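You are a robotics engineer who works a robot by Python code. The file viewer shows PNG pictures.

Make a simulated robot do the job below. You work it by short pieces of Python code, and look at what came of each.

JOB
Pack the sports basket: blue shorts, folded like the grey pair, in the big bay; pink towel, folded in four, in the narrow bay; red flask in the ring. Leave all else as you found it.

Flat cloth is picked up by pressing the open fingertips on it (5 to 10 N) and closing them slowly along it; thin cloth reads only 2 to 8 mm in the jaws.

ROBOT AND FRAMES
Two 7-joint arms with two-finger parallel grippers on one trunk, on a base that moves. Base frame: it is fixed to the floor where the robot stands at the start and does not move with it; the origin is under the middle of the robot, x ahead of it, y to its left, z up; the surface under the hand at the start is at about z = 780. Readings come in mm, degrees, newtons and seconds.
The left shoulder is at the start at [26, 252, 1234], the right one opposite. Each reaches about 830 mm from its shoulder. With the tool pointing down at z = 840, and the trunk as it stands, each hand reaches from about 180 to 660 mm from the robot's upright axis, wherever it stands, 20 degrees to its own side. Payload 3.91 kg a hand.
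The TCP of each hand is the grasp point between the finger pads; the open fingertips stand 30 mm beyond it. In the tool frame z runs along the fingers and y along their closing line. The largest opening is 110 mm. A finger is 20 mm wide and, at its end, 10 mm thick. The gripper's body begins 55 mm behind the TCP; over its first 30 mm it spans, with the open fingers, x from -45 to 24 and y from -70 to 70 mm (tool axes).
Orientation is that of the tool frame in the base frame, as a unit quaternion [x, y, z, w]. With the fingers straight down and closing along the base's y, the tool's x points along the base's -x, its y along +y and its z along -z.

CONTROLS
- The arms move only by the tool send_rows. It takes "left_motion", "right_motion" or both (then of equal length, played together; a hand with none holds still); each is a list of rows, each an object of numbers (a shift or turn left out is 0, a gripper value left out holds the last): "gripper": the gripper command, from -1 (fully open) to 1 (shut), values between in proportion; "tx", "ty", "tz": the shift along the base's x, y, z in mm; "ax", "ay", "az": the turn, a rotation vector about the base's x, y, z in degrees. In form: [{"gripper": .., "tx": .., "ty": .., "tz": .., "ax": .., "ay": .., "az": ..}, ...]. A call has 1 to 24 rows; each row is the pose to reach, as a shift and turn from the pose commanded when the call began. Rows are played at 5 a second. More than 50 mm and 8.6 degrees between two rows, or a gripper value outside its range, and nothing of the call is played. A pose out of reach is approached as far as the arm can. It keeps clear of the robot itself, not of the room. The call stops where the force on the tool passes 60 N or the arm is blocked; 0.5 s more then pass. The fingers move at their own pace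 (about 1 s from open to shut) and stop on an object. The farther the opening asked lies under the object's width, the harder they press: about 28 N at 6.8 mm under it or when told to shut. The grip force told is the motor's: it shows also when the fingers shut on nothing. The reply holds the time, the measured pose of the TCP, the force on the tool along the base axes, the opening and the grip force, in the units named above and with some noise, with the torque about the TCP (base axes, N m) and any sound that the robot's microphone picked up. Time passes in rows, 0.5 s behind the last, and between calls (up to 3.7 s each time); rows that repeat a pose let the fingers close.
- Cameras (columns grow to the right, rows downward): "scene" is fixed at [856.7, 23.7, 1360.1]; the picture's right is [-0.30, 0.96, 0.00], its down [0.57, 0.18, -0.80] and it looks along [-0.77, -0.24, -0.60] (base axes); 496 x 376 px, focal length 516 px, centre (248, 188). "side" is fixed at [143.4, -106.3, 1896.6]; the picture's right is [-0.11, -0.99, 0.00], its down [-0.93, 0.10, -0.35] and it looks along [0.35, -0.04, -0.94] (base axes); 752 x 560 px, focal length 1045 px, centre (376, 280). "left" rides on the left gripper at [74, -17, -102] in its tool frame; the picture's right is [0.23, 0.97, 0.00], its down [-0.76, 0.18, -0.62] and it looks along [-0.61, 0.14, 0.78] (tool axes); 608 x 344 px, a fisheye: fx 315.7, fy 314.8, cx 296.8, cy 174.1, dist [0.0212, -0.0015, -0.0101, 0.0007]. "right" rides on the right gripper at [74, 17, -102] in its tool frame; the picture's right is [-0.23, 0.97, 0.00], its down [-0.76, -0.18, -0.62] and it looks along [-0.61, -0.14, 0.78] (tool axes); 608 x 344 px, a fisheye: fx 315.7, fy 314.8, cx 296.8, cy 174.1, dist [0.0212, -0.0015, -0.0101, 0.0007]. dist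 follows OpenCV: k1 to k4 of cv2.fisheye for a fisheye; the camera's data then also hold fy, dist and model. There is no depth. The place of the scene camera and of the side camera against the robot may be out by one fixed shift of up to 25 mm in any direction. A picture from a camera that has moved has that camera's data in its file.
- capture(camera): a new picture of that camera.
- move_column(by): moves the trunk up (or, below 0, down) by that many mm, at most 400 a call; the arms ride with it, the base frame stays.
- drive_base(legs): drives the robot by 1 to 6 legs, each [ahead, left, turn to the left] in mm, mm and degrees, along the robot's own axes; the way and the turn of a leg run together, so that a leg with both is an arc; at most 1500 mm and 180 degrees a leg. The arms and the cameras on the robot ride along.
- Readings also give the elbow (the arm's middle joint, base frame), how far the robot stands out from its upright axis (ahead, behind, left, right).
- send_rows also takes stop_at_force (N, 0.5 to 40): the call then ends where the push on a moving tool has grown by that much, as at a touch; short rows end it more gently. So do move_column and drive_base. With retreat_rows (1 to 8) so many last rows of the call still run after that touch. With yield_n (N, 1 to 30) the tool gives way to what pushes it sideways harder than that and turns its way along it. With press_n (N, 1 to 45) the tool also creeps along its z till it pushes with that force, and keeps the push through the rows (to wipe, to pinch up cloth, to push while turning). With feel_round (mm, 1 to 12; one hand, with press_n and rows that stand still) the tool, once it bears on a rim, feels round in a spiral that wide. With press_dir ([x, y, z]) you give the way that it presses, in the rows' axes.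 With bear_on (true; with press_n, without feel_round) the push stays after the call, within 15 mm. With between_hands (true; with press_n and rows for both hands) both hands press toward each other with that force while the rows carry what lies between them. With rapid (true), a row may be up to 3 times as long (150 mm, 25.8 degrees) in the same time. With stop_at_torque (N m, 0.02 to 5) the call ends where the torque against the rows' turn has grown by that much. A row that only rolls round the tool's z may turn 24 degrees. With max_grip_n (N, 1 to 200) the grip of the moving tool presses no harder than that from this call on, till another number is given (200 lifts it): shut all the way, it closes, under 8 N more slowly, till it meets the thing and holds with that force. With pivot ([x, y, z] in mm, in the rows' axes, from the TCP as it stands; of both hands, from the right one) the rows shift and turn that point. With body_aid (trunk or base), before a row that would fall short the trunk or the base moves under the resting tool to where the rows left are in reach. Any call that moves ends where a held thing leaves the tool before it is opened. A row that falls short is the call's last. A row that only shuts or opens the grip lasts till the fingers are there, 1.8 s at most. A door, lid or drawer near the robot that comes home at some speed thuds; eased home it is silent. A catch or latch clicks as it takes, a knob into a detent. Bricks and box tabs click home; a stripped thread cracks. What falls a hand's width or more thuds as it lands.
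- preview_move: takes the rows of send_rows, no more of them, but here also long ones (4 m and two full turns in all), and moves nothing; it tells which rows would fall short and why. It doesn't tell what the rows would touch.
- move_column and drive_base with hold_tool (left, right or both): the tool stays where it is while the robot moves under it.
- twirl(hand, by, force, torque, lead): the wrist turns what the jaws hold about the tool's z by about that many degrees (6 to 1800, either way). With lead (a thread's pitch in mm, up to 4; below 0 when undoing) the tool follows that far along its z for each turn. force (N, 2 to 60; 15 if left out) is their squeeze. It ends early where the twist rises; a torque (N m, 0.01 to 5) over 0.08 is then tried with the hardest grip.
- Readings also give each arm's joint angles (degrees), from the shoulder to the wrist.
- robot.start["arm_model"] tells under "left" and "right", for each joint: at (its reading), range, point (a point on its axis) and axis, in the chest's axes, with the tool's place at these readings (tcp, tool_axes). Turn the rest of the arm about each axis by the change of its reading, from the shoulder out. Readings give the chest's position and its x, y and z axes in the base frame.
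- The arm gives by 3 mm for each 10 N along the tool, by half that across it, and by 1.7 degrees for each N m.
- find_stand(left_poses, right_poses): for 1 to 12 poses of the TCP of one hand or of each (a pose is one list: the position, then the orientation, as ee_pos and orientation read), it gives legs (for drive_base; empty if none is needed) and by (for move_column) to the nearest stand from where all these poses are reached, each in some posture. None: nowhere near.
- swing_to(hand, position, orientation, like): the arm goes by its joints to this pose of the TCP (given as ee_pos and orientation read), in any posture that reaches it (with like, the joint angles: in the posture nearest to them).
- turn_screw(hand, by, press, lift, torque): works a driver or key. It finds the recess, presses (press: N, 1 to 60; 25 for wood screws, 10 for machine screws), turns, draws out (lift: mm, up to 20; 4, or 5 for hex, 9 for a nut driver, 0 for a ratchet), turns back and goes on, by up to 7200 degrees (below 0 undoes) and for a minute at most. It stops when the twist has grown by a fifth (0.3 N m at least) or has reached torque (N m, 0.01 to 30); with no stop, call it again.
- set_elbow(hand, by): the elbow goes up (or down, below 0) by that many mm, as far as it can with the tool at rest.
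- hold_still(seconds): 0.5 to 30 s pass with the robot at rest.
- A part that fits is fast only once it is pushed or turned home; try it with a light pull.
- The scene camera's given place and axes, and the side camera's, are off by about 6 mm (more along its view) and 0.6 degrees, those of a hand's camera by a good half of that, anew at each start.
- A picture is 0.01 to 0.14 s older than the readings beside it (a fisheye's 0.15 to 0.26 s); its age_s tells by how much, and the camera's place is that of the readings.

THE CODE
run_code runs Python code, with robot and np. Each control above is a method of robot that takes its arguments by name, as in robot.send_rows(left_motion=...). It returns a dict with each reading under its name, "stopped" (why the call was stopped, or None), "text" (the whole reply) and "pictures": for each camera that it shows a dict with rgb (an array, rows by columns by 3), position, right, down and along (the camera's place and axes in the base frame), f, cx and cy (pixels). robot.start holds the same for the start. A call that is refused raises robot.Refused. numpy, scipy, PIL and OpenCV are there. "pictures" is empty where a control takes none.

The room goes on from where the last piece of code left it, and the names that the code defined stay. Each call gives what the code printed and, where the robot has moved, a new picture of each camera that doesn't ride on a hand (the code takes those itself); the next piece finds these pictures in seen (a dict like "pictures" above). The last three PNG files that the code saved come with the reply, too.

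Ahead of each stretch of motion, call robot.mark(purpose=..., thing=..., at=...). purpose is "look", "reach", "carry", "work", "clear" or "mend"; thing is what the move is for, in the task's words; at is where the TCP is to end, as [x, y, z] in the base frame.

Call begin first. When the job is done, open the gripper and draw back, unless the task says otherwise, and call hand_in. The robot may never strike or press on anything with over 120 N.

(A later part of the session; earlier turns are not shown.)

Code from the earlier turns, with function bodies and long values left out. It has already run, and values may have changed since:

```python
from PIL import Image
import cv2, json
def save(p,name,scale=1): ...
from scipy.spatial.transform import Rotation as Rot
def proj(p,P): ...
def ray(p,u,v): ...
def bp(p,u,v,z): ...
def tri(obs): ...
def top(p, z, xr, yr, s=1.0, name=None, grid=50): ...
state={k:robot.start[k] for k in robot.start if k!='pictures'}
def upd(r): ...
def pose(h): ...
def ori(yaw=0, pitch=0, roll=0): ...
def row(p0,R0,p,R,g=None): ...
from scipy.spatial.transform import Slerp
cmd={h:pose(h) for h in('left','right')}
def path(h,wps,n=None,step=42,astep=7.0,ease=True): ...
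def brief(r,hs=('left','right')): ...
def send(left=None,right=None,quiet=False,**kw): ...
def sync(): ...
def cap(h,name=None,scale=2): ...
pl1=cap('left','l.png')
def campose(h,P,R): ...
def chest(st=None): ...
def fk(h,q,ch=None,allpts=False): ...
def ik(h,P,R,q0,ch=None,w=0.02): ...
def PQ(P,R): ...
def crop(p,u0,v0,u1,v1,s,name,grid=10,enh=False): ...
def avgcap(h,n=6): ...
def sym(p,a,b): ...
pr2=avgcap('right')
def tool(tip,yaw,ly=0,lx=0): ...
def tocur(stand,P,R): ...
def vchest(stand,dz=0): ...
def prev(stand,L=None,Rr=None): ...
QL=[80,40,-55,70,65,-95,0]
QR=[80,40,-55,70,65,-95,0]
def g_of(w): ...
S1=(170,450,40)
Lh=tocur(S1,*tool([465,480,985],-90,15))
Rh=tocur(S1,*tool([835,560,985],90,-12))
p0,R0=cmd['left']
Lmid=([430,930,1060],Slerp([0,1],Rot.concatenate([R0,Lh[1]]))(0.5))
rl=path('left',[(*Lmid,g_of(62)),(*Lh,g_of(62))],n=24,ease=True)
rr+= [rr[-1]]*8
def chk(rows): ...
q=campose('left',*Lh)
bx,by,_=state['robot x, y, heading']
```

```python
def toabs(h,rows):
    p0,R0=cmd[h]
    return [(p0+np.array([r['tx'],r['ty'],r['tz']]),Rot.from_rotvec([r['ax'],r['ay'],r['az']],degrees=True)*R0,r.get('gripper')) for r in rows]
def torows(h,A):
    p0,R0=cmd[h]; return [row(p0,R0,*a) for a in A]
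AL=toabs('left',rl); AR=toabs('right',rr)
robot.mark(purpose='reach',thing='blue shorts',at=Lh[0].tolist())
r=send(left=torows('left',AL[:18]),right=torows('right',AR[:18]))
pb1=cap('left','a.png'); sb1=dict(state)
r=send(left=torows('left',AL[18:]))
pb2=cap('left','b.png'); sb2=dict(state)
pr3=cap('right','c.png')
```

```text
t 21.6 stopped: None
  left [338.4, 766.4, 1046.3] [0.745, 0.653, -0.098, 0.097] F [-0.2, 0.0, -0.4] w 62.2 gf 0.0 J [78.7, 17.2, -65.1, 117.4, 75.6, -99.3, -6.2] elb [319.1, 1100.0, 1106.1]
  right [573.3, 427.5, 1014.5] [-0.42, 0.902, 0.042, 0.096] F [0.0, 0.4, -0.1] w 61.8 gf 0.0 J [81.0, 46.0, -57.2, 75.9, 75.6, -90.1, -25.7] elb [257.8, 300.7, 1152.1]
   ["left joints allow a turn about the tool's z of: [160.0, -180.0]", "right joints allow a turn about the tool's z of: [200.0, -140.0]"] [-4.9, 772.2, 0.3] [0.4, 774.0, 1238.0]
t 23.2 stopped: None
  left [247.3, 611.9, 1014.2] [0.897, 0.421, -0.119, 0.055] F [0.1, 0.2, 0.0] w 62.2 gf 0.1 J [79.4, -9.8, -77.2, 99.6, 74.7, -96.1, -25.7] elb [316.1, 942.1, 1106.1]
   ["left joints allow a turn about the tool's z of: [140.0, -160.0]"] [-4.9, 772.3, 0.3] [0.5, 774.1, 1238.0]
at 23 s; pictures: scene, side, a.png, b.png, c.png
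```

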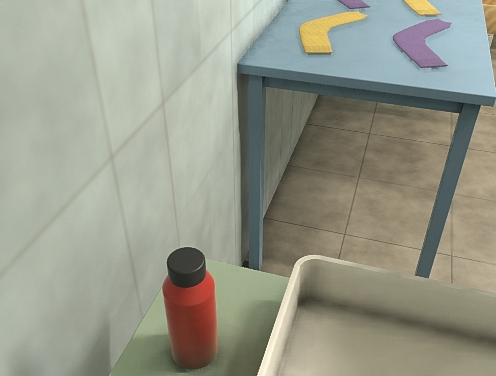

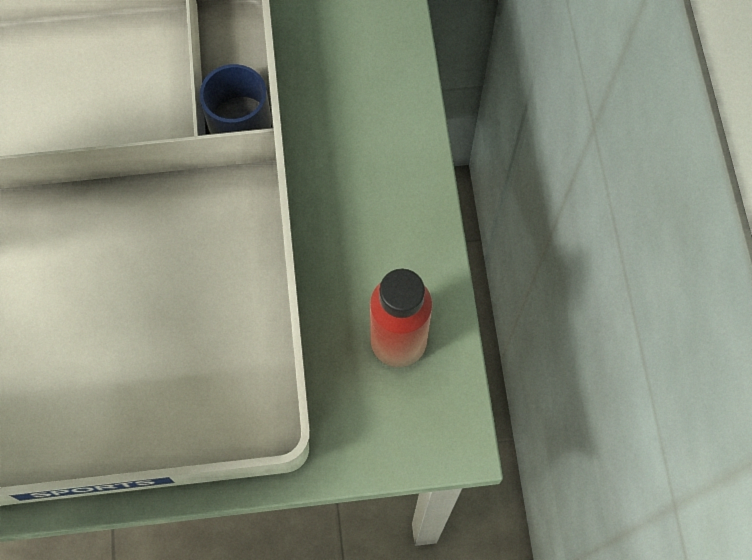

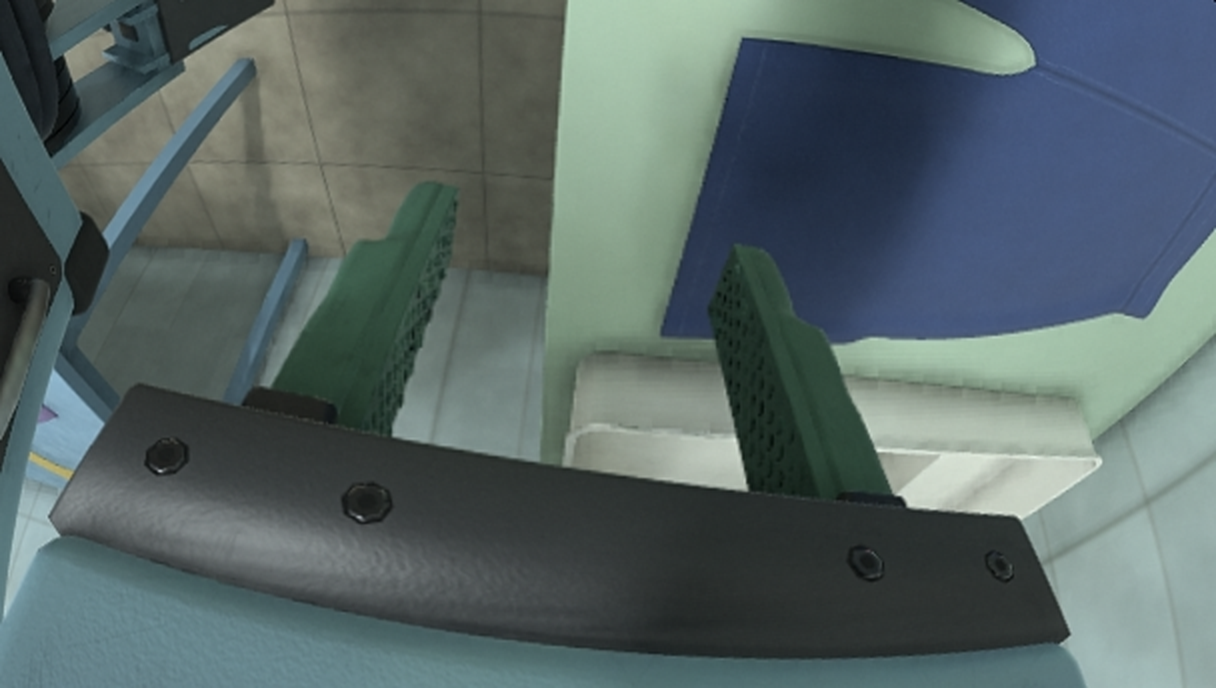

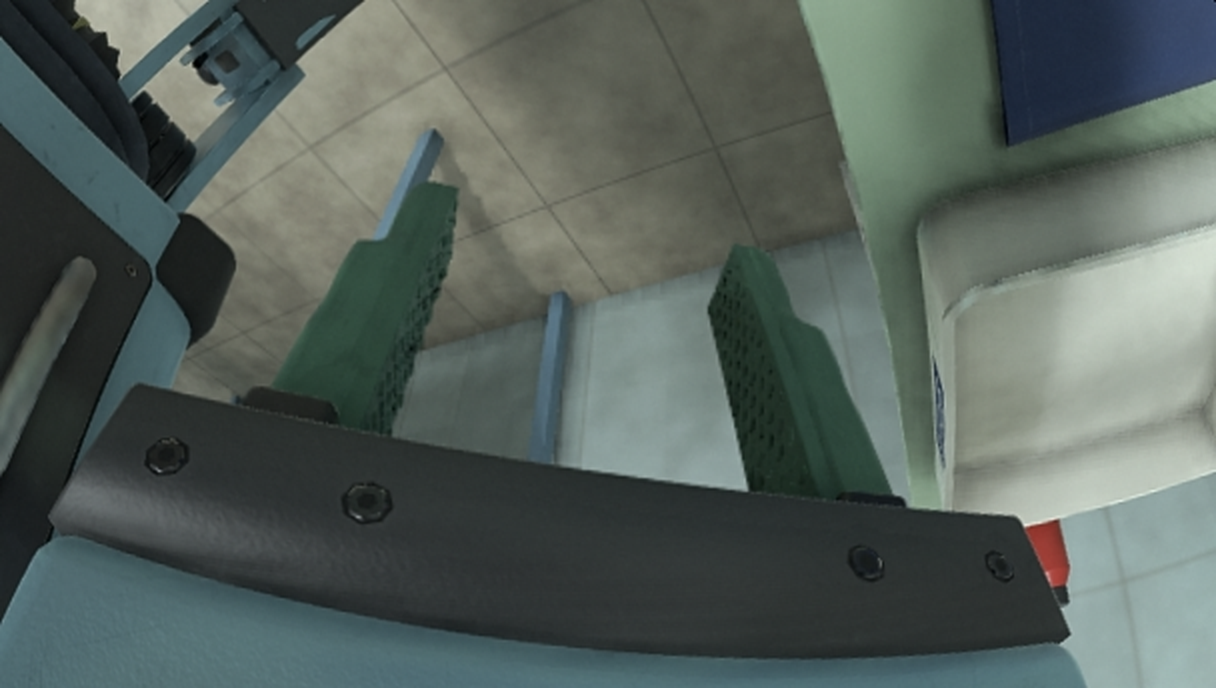

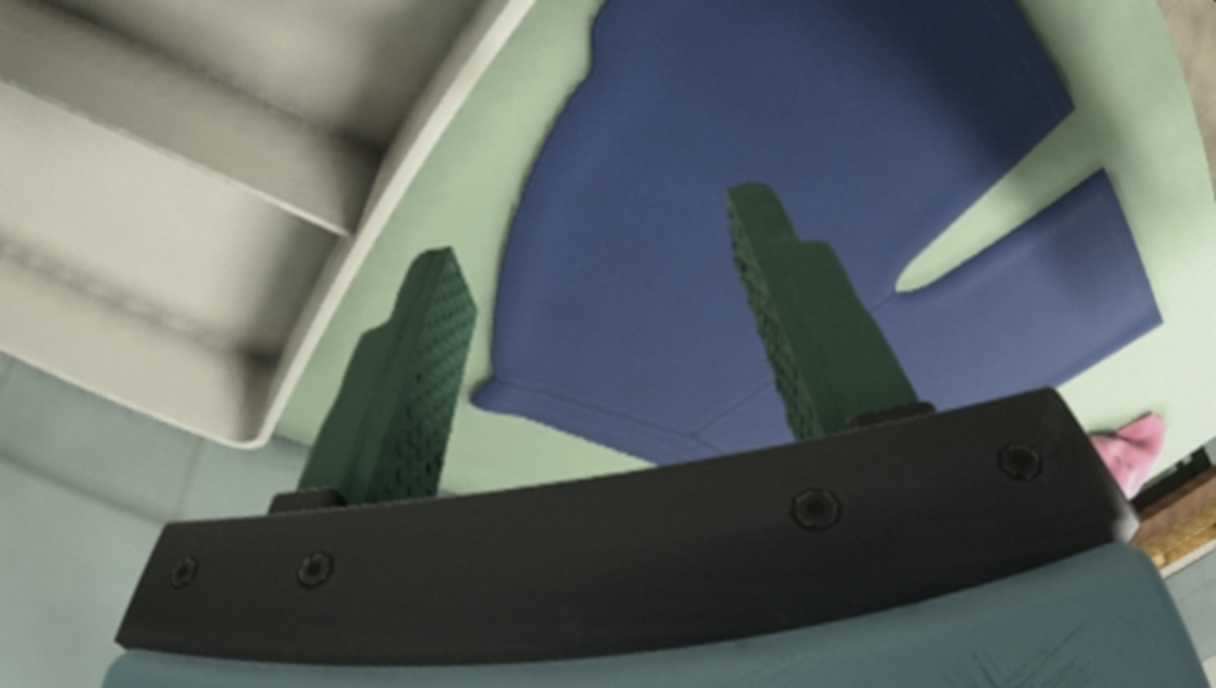

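```python
b=np.array([-4.9,772.3,0])
for nm,o in[('screw',[(pb1,26,135),(pb2,65.5,135.5)]),('bumper tip',[(pb1,54,126),(pb2,117,129)]),('thigh plate end',[(pb1,92,34),(pb2,151,38)]),('thigh mark',[(pb1,104,19),(pb2,158,16)]),('handle foot',[(pb1,15,143),(pb2,41,133)])]:
    X,e=tri(o); print(nm,np.round(X-b),e)
print('hem corner',tri([(pb1,331,167.5),(pb2,504,72.5),(pl1,231,8.5)]))
print('waist corner',tri([(pb1,573,159),(pr3,236,202)]))
print('inner hem',tri([(pb1,371,19),(pr3,537,53),(pl1,367,77.5)]))
print('crotch',tri([(pb1,518,33),(pr3,448,146),(pl1,334.5,165),(pr2,377.5,47)]))
print('basket far-left corner',tri([(pb1,550,230),(pr3,130,223)]))
print('divider left end',tri([(pr3,175,118),(pr2,119,196)]))
top(pr3,784,(400,1100),(150,1150),1.2,'a.png')
```

```text
screw [  48. -120.  948.] [[0.3, -0.5], [-0.3, 0.7]]
bumper tip [  29. -167.  891.] [[0.2, -0.3], [-0.2, 0.4]]
thigh plate end [ -19. -151.  683.] [[0.1, -0.2], [-0.1, 0.3]]
thigh mark [   6. -131.  668.] [[0.6, -0.4], [-0.6, 0.6]]
handle foot [ 69. -98. 975.] [[1.9, -2.1], [-2.1, 3.3]]
hem corner (array([418.29731348, 436.90878945, 793.23980247]), [[0.6, 0.9], [-2.9, 0.2], [-0.1, 1.4]])
waist corner (array([898.18171871, 556.62016072, 798.52312838]), [[-0.6, -0.6], [-0.3, 1.0]])
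inner hem (array([414.4428733 , 715.72443564, 788.71135953]), [[-1.2, -0.2], [-0.5, 1.6], [-0.4, -0.6]])
crotch (array([602.16852011, 751.2173912 , 793.01298411]), [[-0.4, -1.0], [0.8, 0.4], [-0.4, 0.1], [-0.9, 0.9]])
basket far-left corner (array([934.94547804, 401.48098326, 876.71795341]), [[0.0, -0.1], [-0.2, 0.1]])
divider left end (array([698.08020694, 394.40468659, 868.68844482]), [[6.3, -10.1], [0.3, 8.4]])
at 23 s; pictures: a.png
```

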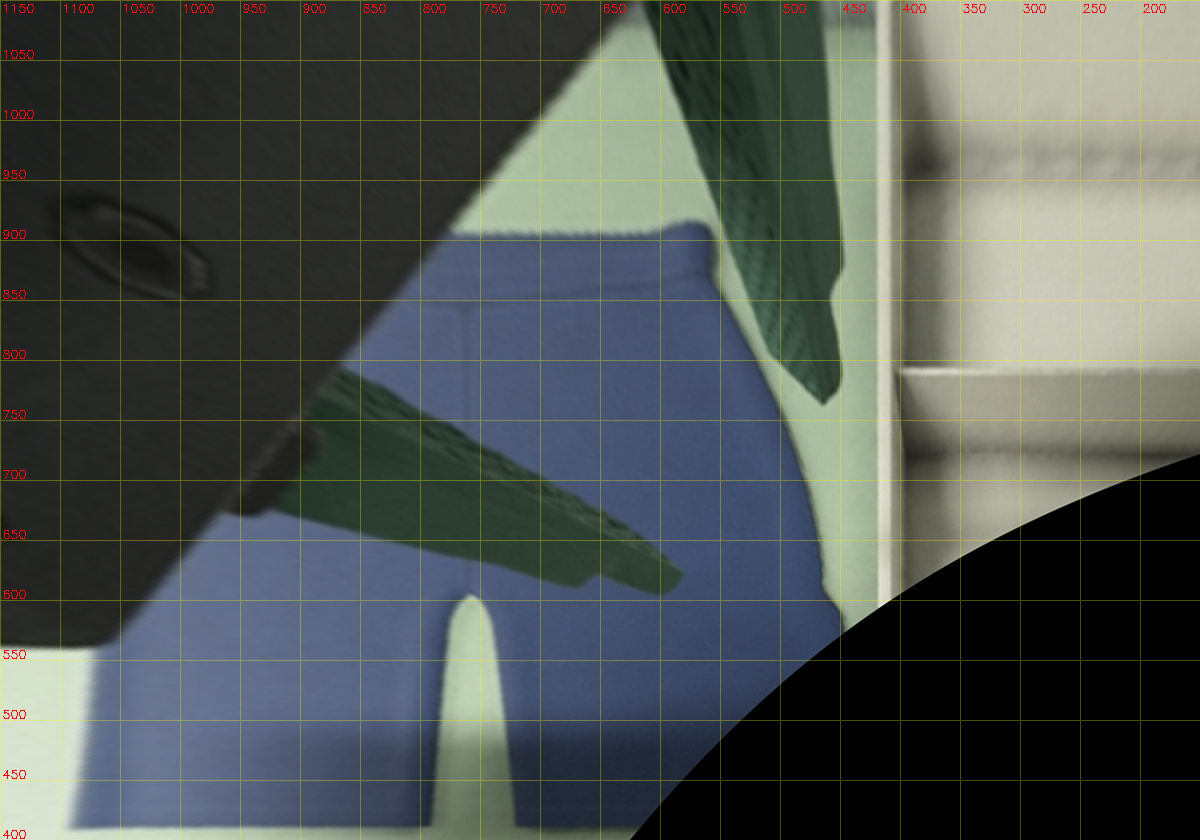

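```python
def leg_to(x,y,h):
    bx,by,bh=state['robot x, y, heading']; th=np.radians(h-bh)
    a=np.radians(bh)+th/2; d=np.array([x-bx,y-by])
    v=np.array([[np.cos(a),np.sin(a)],[-np.sin(a),np.cos(a)]])@d
    if abs(th)>1e-4: v*= (th/2)/np.sin(th/2)
    return [float(v[0]),float(v[1]),float(h-bh)]
def drive(x,y,h,**kw):
    l=leg_to(x,y,h); print('leg',np.round(l,1))
    r=upd(robot.drive_base(legs=[l],**kw)); sync(); brief(r); return r
robot.mark(purpose='reach',thing='blue shorts',at=[450,490,1014])
r=drive(85,465,40)
bx,by,bh=state['robot x, y, heading']
if abs(by-465)<30 and abs(bx-85)<30 and not r['stopped']:
    r=drive(155,458,40)
pl4=cap('left','a.png'); pr4=cap('right','b.png')
```

```text
leg [ -21.9 -325.9   39.7]
t 26.4 stopped: None
  left [380.3, 502.5, 1013.9] [0.704, 0.698, -0.095, 0.091] F [0.1, -0.1, 0.1] w 62.2 gf 0.0 J [79.4, -9.7, -77.2, 99.8, 74.7, -96.1, -25.5] elb [223.9, 802.8, 1105.1]
  right [749.8, 565.5, 1014.2] [-0.698, 0.708, 0.072, 0.076] F [0.0, 0.5, 0.2] w 61.8 gf 0.1 J [81.0, 46.0, -57.2, 75.9, 75.6, -90.1, -25.7] elb [584.9, 269.1, 1151.9]
   [] [79.7, 466.8, 39.2] [87.1, 471.9, 1238.2]
leg [ 52.4 -54.8   0.8]
t 27.4 stopped: None
  left [459.0, 499.2, 1013.1] [0.698, 0.704, -0.095, 0.091] F [0.5, 0.2, -0.1] w 62.2 gf 0.1 J [79.4, -9.8, -77.2, 99.7, 74.7, -96.1, -25.6] elb [295.8, 797.0, 1105.9]
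  right [827.7, 567.5, 1012.2] [0.703, -0.703, -0.074, -0.074] F [0.7, 0.5, -0.1] w 61.8 gf 0.1 J [81.0, 46.0, -57.2, 75.9, 75.7, -90.1, -25.7] elb [663.9, 268.8, 1152.0]
   [] [159.4, 463.5, 40.3] [166.5, 464.1, 1238.1]
at 27 s; pictures: scene, side, a.png, b.png
```

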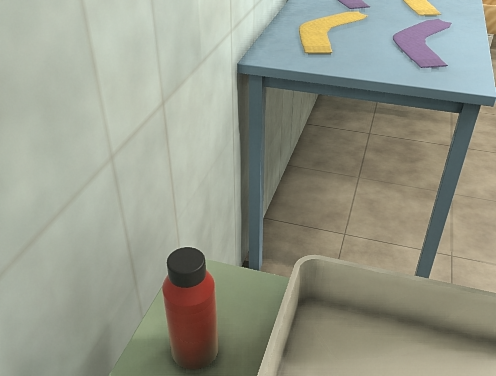

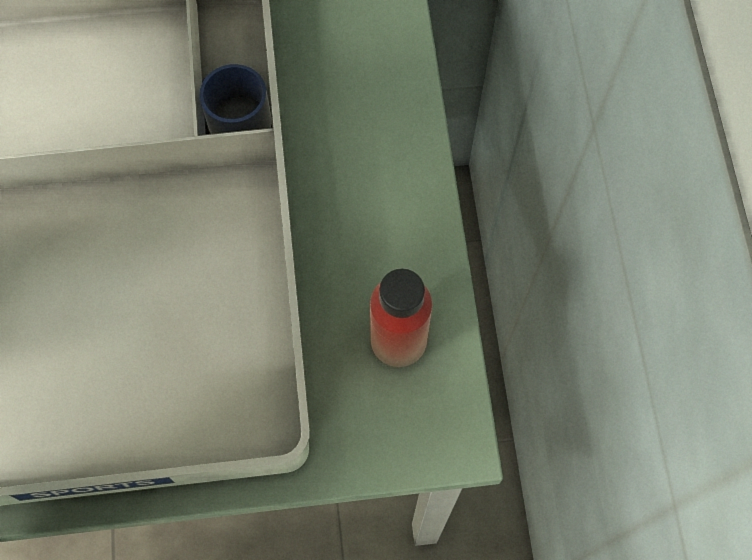

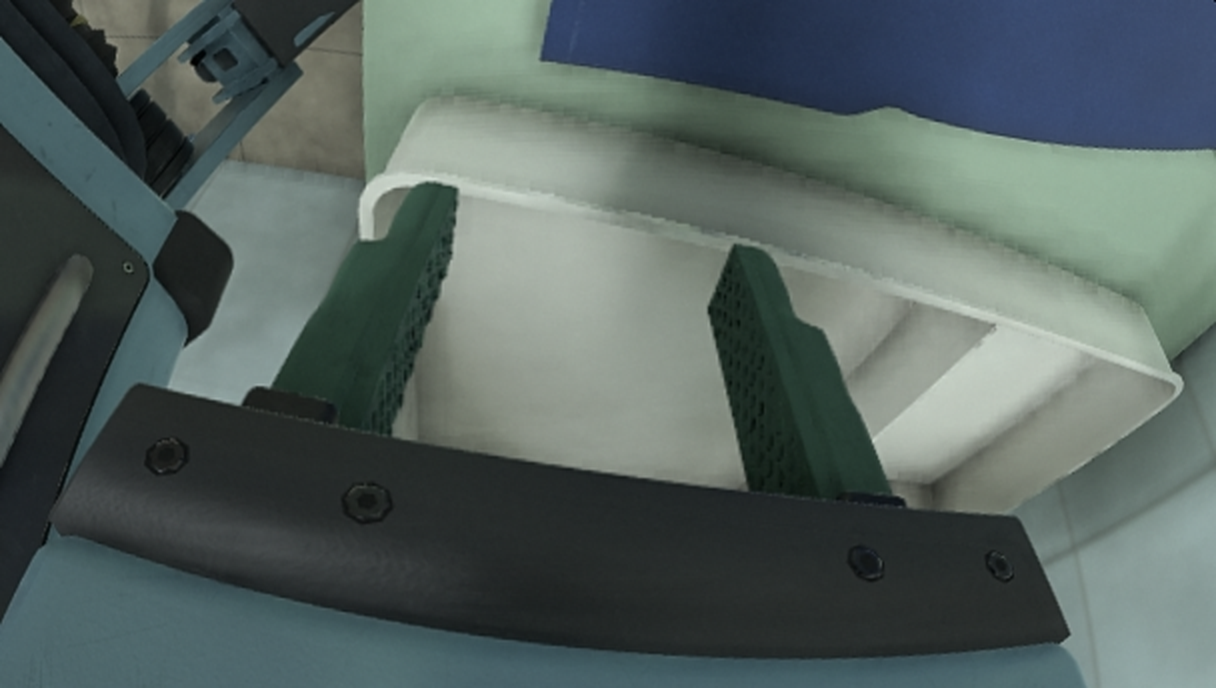

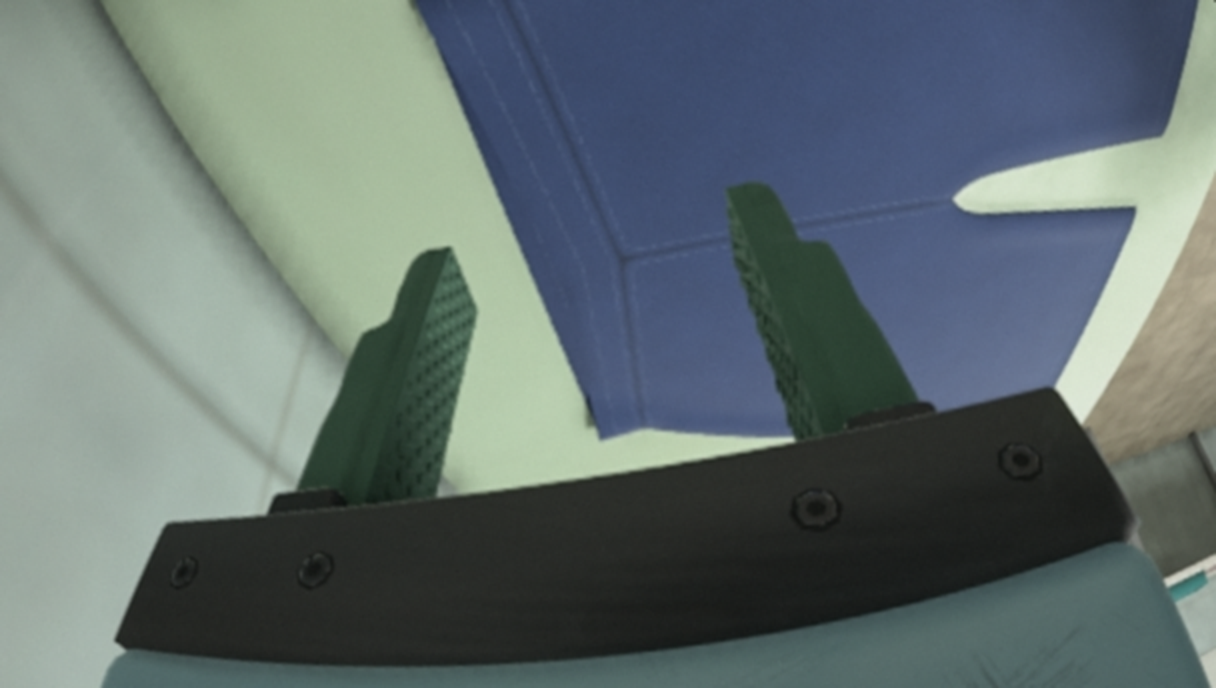

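```python
print('hem',bp(pl4,270.5,30,788),tri([(pl4,270.5,30),(pb1,331,167.5),(pl1,231,8.5)]))
print('crotch',bp(pr4,476,100,790),'waist centre',bp(pr4,313,130,790),'inner hems',bp(pr4,582,67,786),bp(pr4,568,104,786),'far corner',bp(pr4,300,219,798))
Lp=tool([456,461,806],-90,15); Rp=tool([852,574,812],90,-13)
rl=path('left',[(*Lp,None)],n=8); rr=path('right',[(*Rp,None)],n=8)
pv=robot.preview_move(left_motion=rl,right_motion=rr)['text']; print(pv,chk(rl),chk(rr))
if 'every row' in pv:
    robot.mark(purpose='reach',thing='blue shorts',at=Lp[0].tolist())
    r=send(left=rl,right=rr)
    pl5=cap('left','a.png'); pr5=cap('right','b.png')
```

```text
hem [431.14601731 434.62641121 788.        ] (array([421.76087231, 433.75489611, 787.20353442]), [[-8.7, -1.4], [2.1, -0.6], [-2.0, 2.6]])
crotch [608.47664063 750.36165936 790.        ] waist centre [837.22493168 753.98334128 790.        ] inner hems [409.91618889 714.32661016 786.        ] [411.2173266 789.1431138 786.       ] far corner [898.6539212  952.26153862 798.        ]
every row is in reach (8, np.float64(27.8), np.float64(0.1)) (8, np.float64(26.6), np.float64(0.2))
t 29.5 stopped: None
  left [453.1, 469.4, 836.1] [0.703, 0.699, -0.09, 0.093] F [-0.2, 0.2, 0.0] w 62.2 gf 0.2 J [64.9, -10.6, -93.2, 85.8, 59.7, -79.0, -34.3] elb [263.1, 762.0, 1030.0]
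  right [849.1, 568.1, 844.1] [-0.702, 0.703, 0.079, 0.083] F [0.0, 0.6, 0.2] w 61.8 gf 0.1 J [69.3, 37.0, -58.0, 54.3, 71.0, -71.2, -39.9] elb [640.9, 304.2, 1087.1]
   ["left joints allow a turn about the tool's z of: [140.0, -110.0]", "right joints allow a turn about the tool's z of: [220.0, -130.0]"] [157.5, 462.3, 40.2] [163.0, 465.4, 1238.3]
at 29 s; pictures: scene, side, a.png, b.png
```

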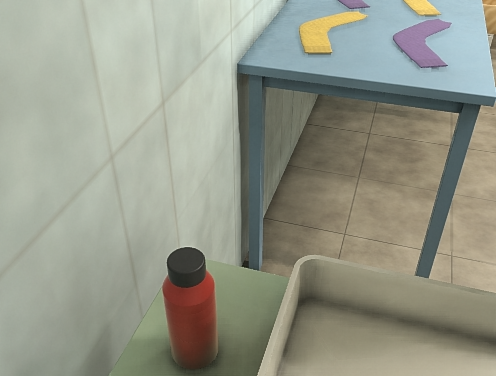

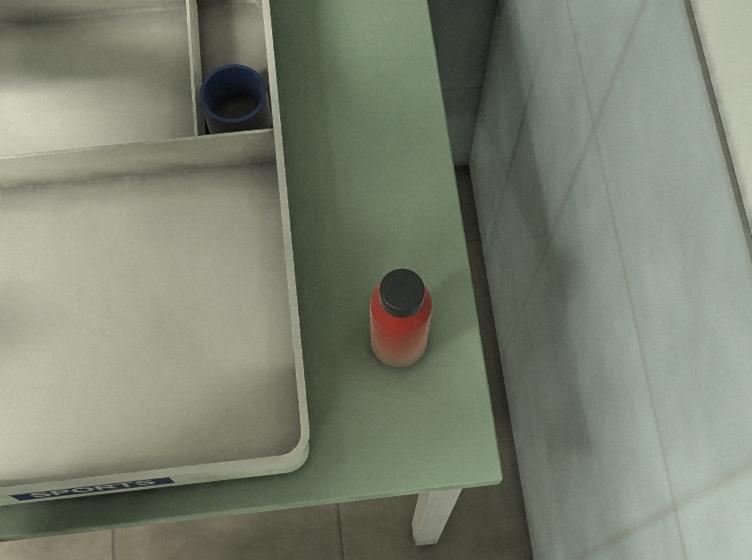

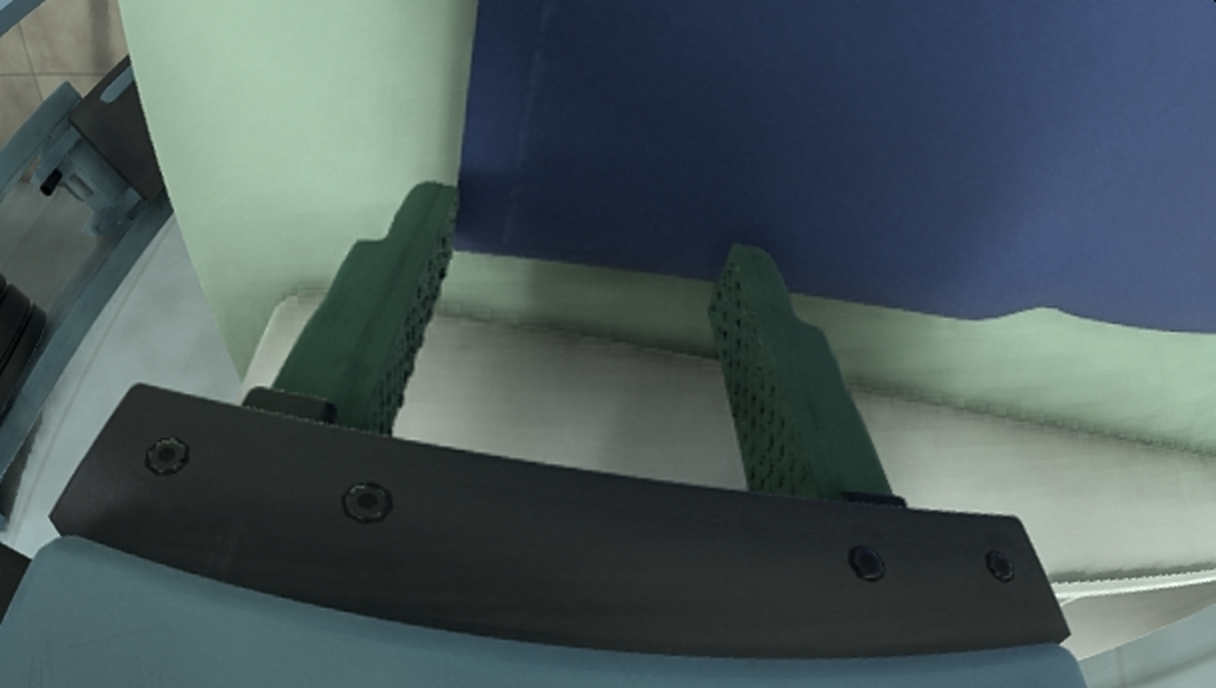

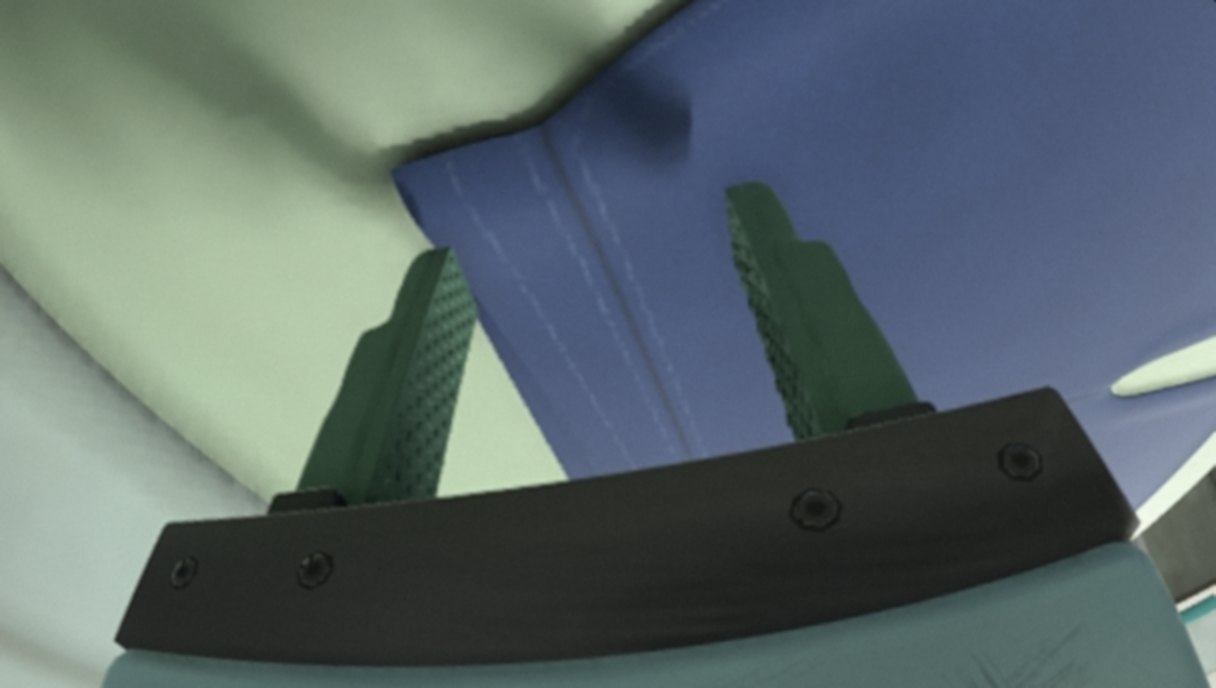

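```python
def tip(h):
    p,R=pose(h); return p+30*R.apply([0,0,1])
def foot(P,R,w):
    out=[]
    for s in(1,-1):
        out.append([P+R.apply([a,s*(w/2+b),30]) for a,b in((-10,0),(10,0),(10,10),(-10,10))])
    return np.array(out)
def topo(p,z,xr,yr,s,name,polys=(),grid=50,pts=()):
    im=top(p,z,xr,yr,s,None,grid)
    for poly in polys:
        q=np.array([[(yr[1]-y)*s,(xr[1]-x)*s] for x,y,*_ in poly]).round().astype(np.int32); cv2.polylines(im,[q],True,(255,0,0),1)
    for x,y,*_ in pts: cv2.circle(im,(int((yr[1]-y)*s),int((xr[1]-x)*s)),3,(255,0,0),-1)
    Image.fromarray(im).save(name); return im
print(tip('left'),tip('right'))
topo(pl5,785,(380,560),(380,560),4,'a.png',foot(*pose('left'),62),grid=20)
topo(pr5,792,(760,940),(500,680),4,'b.png',foot(*pose('right'),62),grid=20)
print('hem',tri([(pl4,270.5,30),(pl5,227,125)]))
print('waist corner',tri([(pr5,196,85),(pr3,236,202),(pb1,573,159)]))
```

```text
[453.20426598 461.69926398 807.10538337] [849.2734352  574.92720371 814.88768736]
hem (array([424.75807263, 439.13930823, 793.21263821]), [[-5.9, -2.7], [11.2, 4.5]])
waist corner (array([897.44805686, 554.57482006, 796.84431386]), [[-1.8, 9.7], [-1.1, -0.4], [-1.7, -0.7]])
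at 29 s; pictures: a.png, b.png
```

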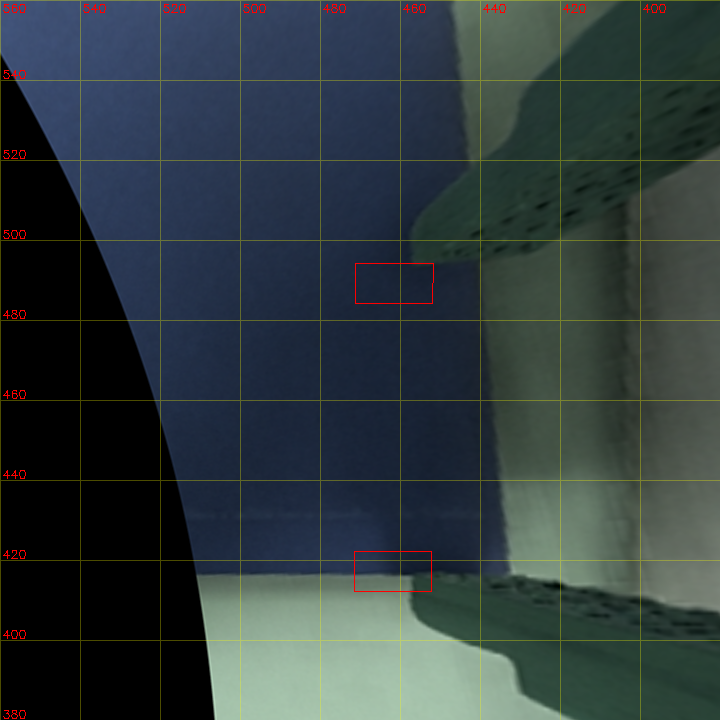

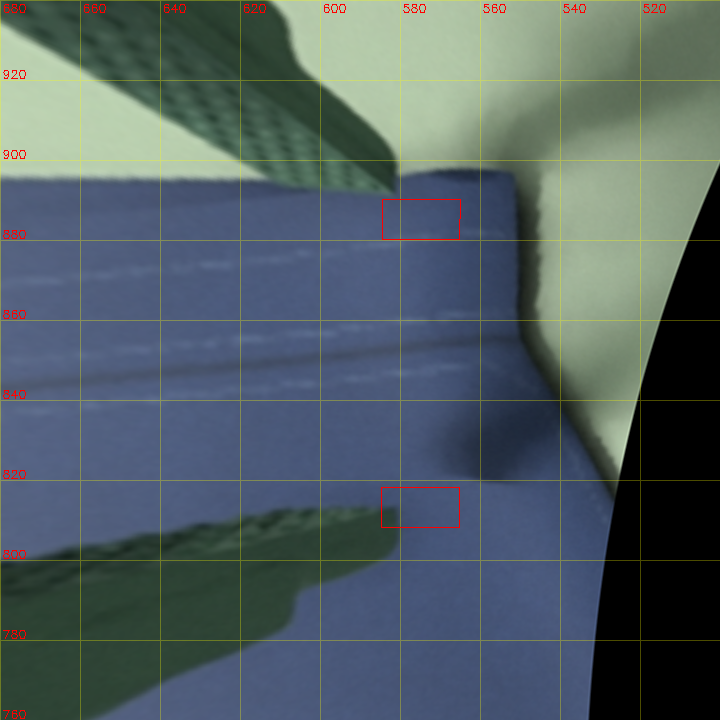

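```python
robot.mark(purpose='reach',thing='blue shorts',at=[462,468,813])
rl=[dict(tx=5,ty=-0.5,tz=-6),dict(tx=9,ty=-1,tz=-12)]+[dict(tx=9,ty=-1,tz=-14)]*6
rr=[dict(tx=-1,tz=-8),dict(tx=-2,ty=-1,tz=-16)]+[dict(tx=-2,ty=-1,tz=-20)]*6
r=send(left=rl,right=rr,press_n=7,press_dir=[0,0,-1])
print(r['text']); print(tip('left'),tip('right'))
pl5=cap('left','a.png'); pr5=cap('right','b.png')
```

```text
t 31.2 stopped: None
  left [461.8, 468.0, 815.6] [0.703, 0.699, -0.09, 0.093] F [0.3, 1.4, 5.2] w 62.2 gf 0.0 J [63.6, -12.0, -93.9, 80.6, 59.1, -76.6, -37.3] elb [263.0, 751.8, 1025.0]
  right [847.1, 567.5, 818.9] [-0.701, 0.704, 0.077, 0.084] F [1.2, -0.1, 7.7] w 61.8 gf 0.1 J [67.7, 35.2, -57.9, 50.9, 70.3, -68.4, -41.8] elb [634.9, 311.0, 1077.0]
   ["left joints allow a turn about the tool's z of: [140.0, -90.0]", "right joints allow a turn about the tool's z of: [220.0, -130.0]"] [157.5, 462.3, 40.2] [162.3, 465.1, 1238.1]
clock: 31.2
left_ee_pos: [461.8, 468.0, 815.6]
left_orientation: [0.703, 0.699, -0.09, 0.093]
left_force: [0.3, 1.4, 5.2]
left_mean force: [-0.12, 1.65, 8.02]
left_ft_torque: [0.04, 0.02, 0.0]
left_grip_width: 62.2
left_finger_force: 0.0
left_joint angles: [63.6, -12.0, -93.9, 80.6, 59.1, -76.6, -37.3]
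left_elbow: [263.0, 751.8, 1025.0]
right_ee_pos: [847.1, 567.5, 818.9]
right_orientation: [-0.701, 0.704, 0.077, 0.084]
right_force: [1.2, -0.1, 7.7]
right_mean force: [0.35, -0.53, 8.83]
right_ft_torque: [-0.12, -0.12, 0.01]
right_grip_width: 61.8
right_finger_force: 0.1
right_joint angles: [67.7, 35.2, -57.9, 50.9, 70.3, -68.4, -41.8]
right_elbow: [634.9, 311.0, 1077.0]
left joints allow a turn about the tool's z of: [140.0, -90.0]
right joints allow a turn about the tool's z of: [220.0, -130.0]
trunk travel left (down, up): [-486.0, 28.0]
robot x, y, heading: [157.5, 462.3, 40.2]
stands out: [640.0, 280.0, 320.0, 500.0]
chest position: [162.3, 465.1, 1238.1]
chest axes: [[0.7404, 0.6283, -0.239], [-0.6471, 0.7624, -0.0004], [0.1819, 0.155, 0.971]]
[461.90426598 460.29926398 786.60538337] [847.40953938 574.28550643 789.67909844]
at 31 s; pictures: scene, side, a.png, b.png
```

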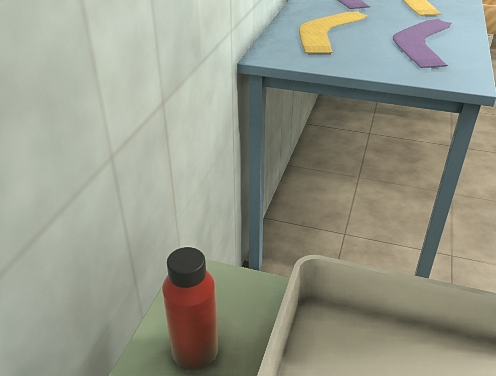

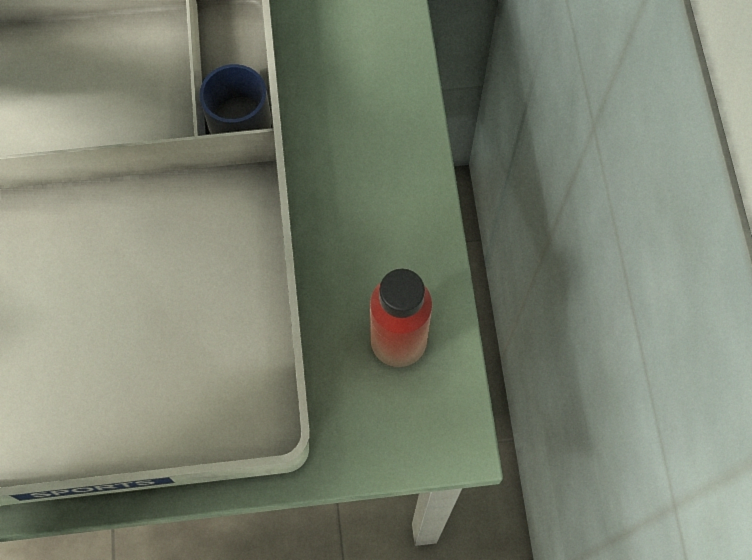

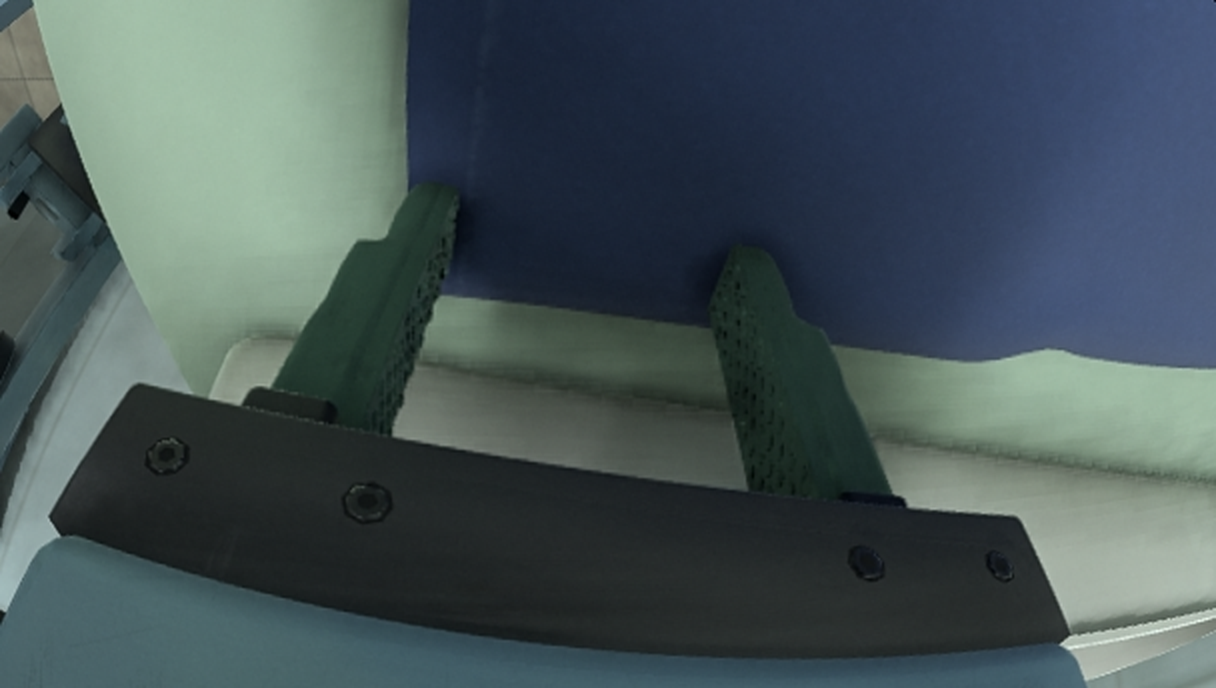

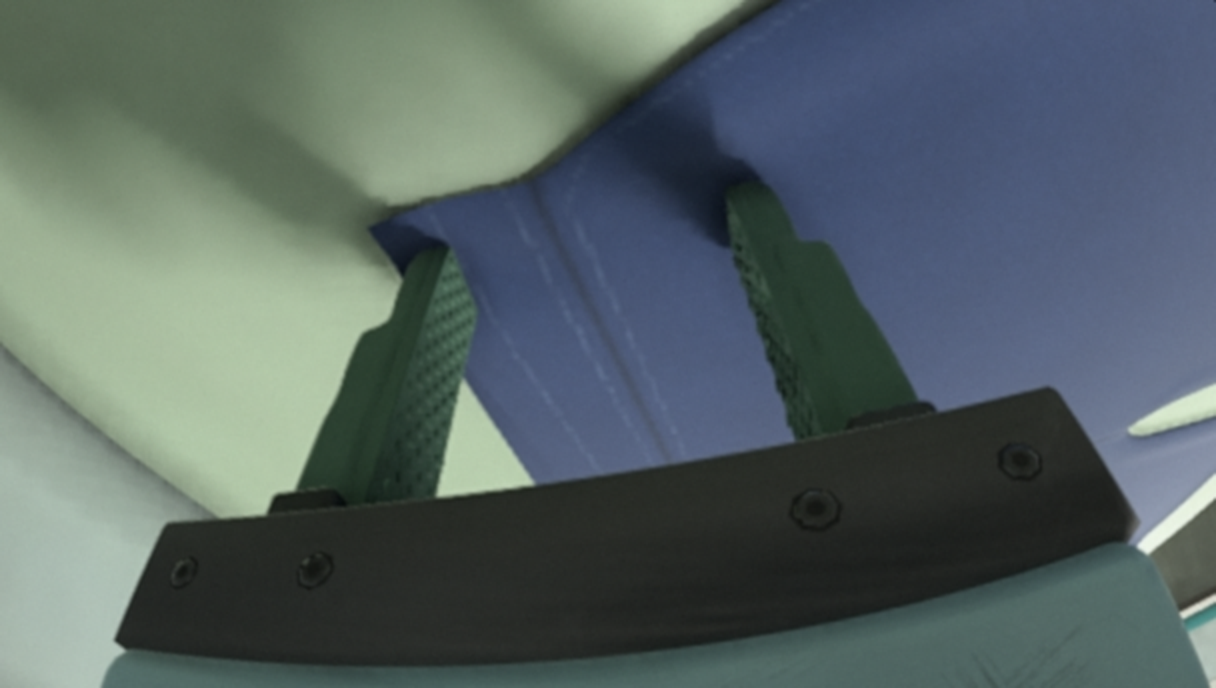

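```python
def pinch_rows(w0,shift,n=11,extra=3):
    rows=[]
    for i in range(1,n+1):
        f=i/n; d=np.array(shift,float)*f
        rows.append(dict(tx=d[0],ty=d[1],tz=d[2],gripper=g_of(w0*(1-f))))
    return rows+[dict(rows[-1])]*extra
robot.mark(purpose='reach',thing='blue shorts',at=[488,468,815])
r=send(left=pinch_rows(62,[26,0,0]),right=pinch_rows(62,[-26,0,0]),press_n=7,press_dir=[0,0,-1])
print(tip('left'),tip('right'))
pl5=cap('left','a.png'); pr5=cap('right','b.png')
```

```text
t 34.3 stopped: None
  left [487.2, 467.9, 815.7] [0.703, 0.698, -0.093, 0.093] F [-1.7, 0.2, 7.0] w 4.4 gf 5.8 J [64.2, -15.3, -92.4, 73.1, 61.1, -75.8, -42.0] elb [273.0, 736.0, 1033.1]
  right [821.9, 567.7, 819.1] [0.703, -0.702, -0.079, -0.083] F [1.2, 1.3, 7.6] w 7.0 gf 7.4 J [64.8, 38.2, -57.9, 60.1, 69.1, -68.9, -35.9] elb [633.0, 290.0, 1070.9]
   ["left joints allow a turn about the tool's z of: [130.0, -40.0]", "right joints allow a turn about the tool's z of: [240.0, -130.0]"] [157.5, 462.3, 40.2] [162.0, 465.1, 1238.2]
[487.17206399 460.07233013 786.73921955] [822.06371659 574.52744368 789.88768736]
at 34 s; pictures: scene, side, a.png, b.png
```

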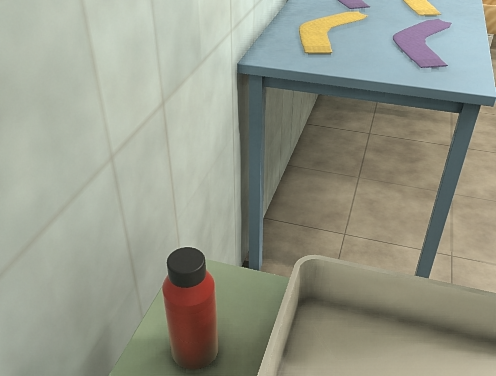

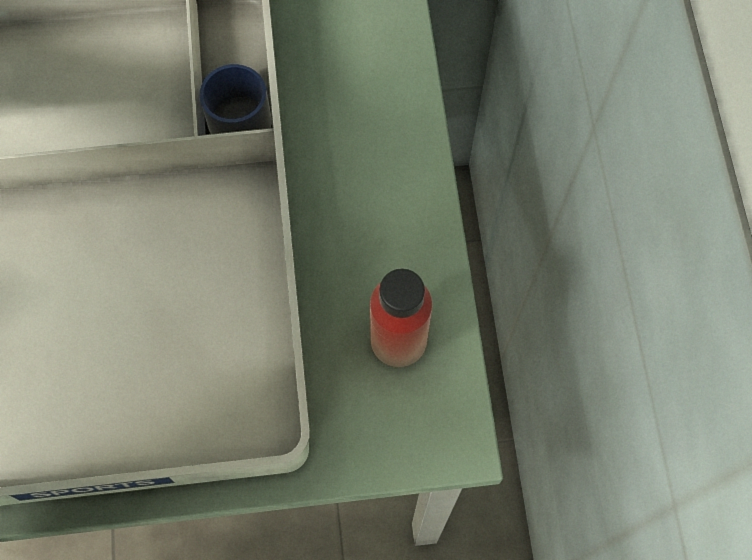

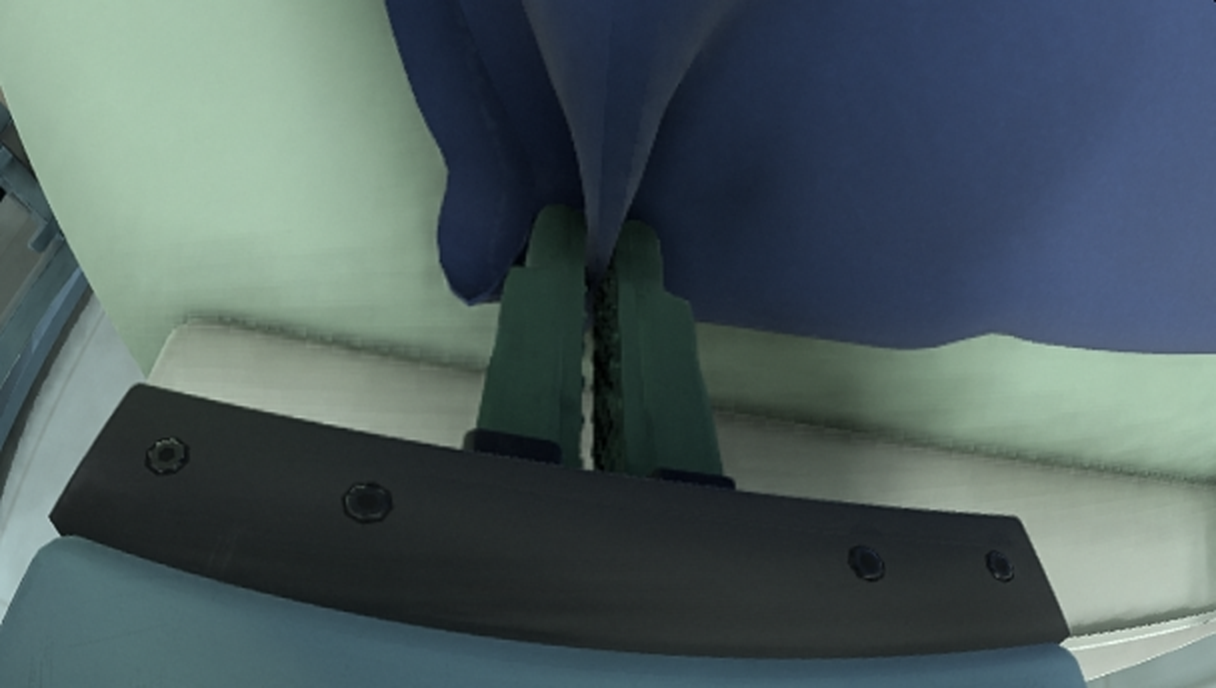

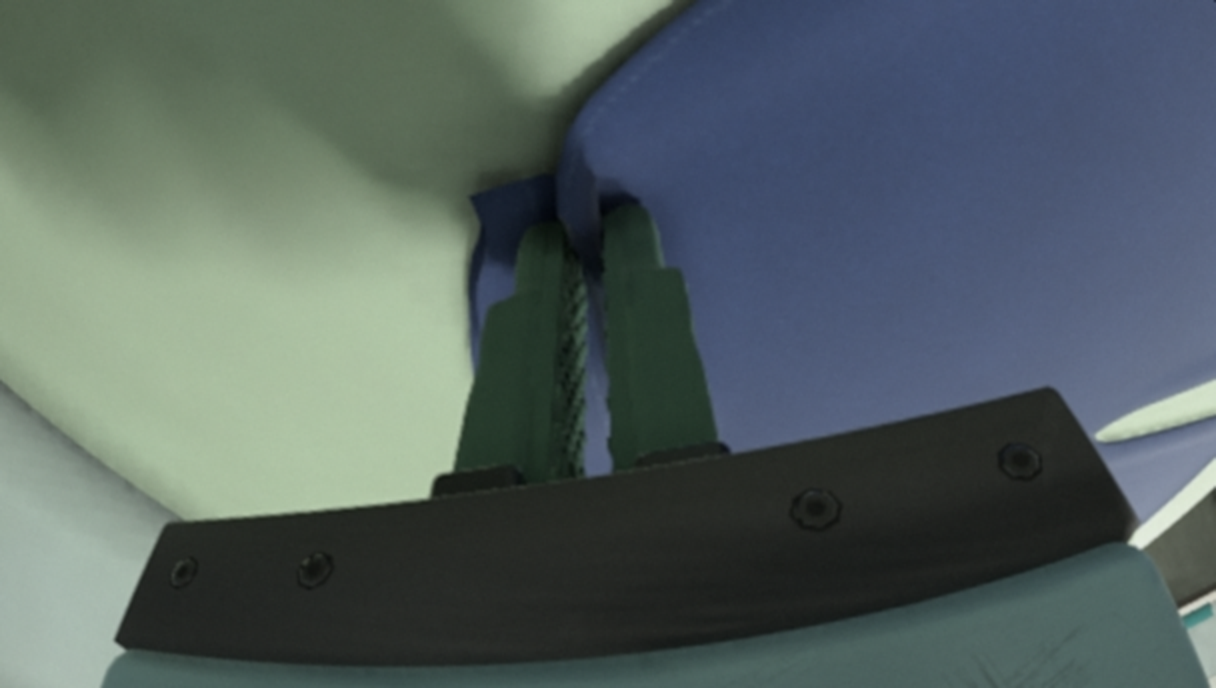

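```python
rl=path('left',[(*tool([489,480,840],-90,17),1),(*tool([493,548,945],-90,22),1)],n=10)
rr=path('right',[(*tool([821,582,820],90,-11,-3),1),(*tool([817,612,882],90,-5,-14),1)],n=10)
pv=robot.preview_move(left_motion=rl,right_motion=rr)['text']; print(pv,chk(rl),chk(rr))
if 'every row' in pv:
    robot.mark(purpose='work',thing='blue shorts',at=[493,559,973])
    r=send(left=rl,right=rr)
    pl5=cap('left','a.png'); pr5=cap('right','b.png')
```

```text
every row is in reach (10, np.float64(21.8), np.float64(0.9)) (10, np.float64(12.4), np.float64(2.1))
t 37.5 stopped: None
  left [493.4, 559.6, 970.7] [0.693, 0.696, -0.134, 0.133] F [0.4, 0.0, -0.8] w 4.4 gf 4.8 J [75.2, -2.1, -75.1, 92.2, 75.8, -89.0, -41.7] elb [266.1, 829.0, 1081.0]
  right [808.6, 608.6, 906.9] [0.705, -0.697, 0.057, -0.116] F [0.2, -0.9, 0.3] w 6.3 gf 5.5 J [72.8, 37.6, -63.0, 76.2, 53.0, -81.7, -16.8] elb [647.1, 307.1, 1101.0]
   ["left joints allow a turn about the tool's z of: [130.0, -220.0]", "right joints allow a turn about the tool's z of: [240.0, -160.0]"] [157.5, 462.3, 40.2] [163.0, 465.0, 1238.2]
at 38 s; pictures: scene, side, a.png, b.png
```

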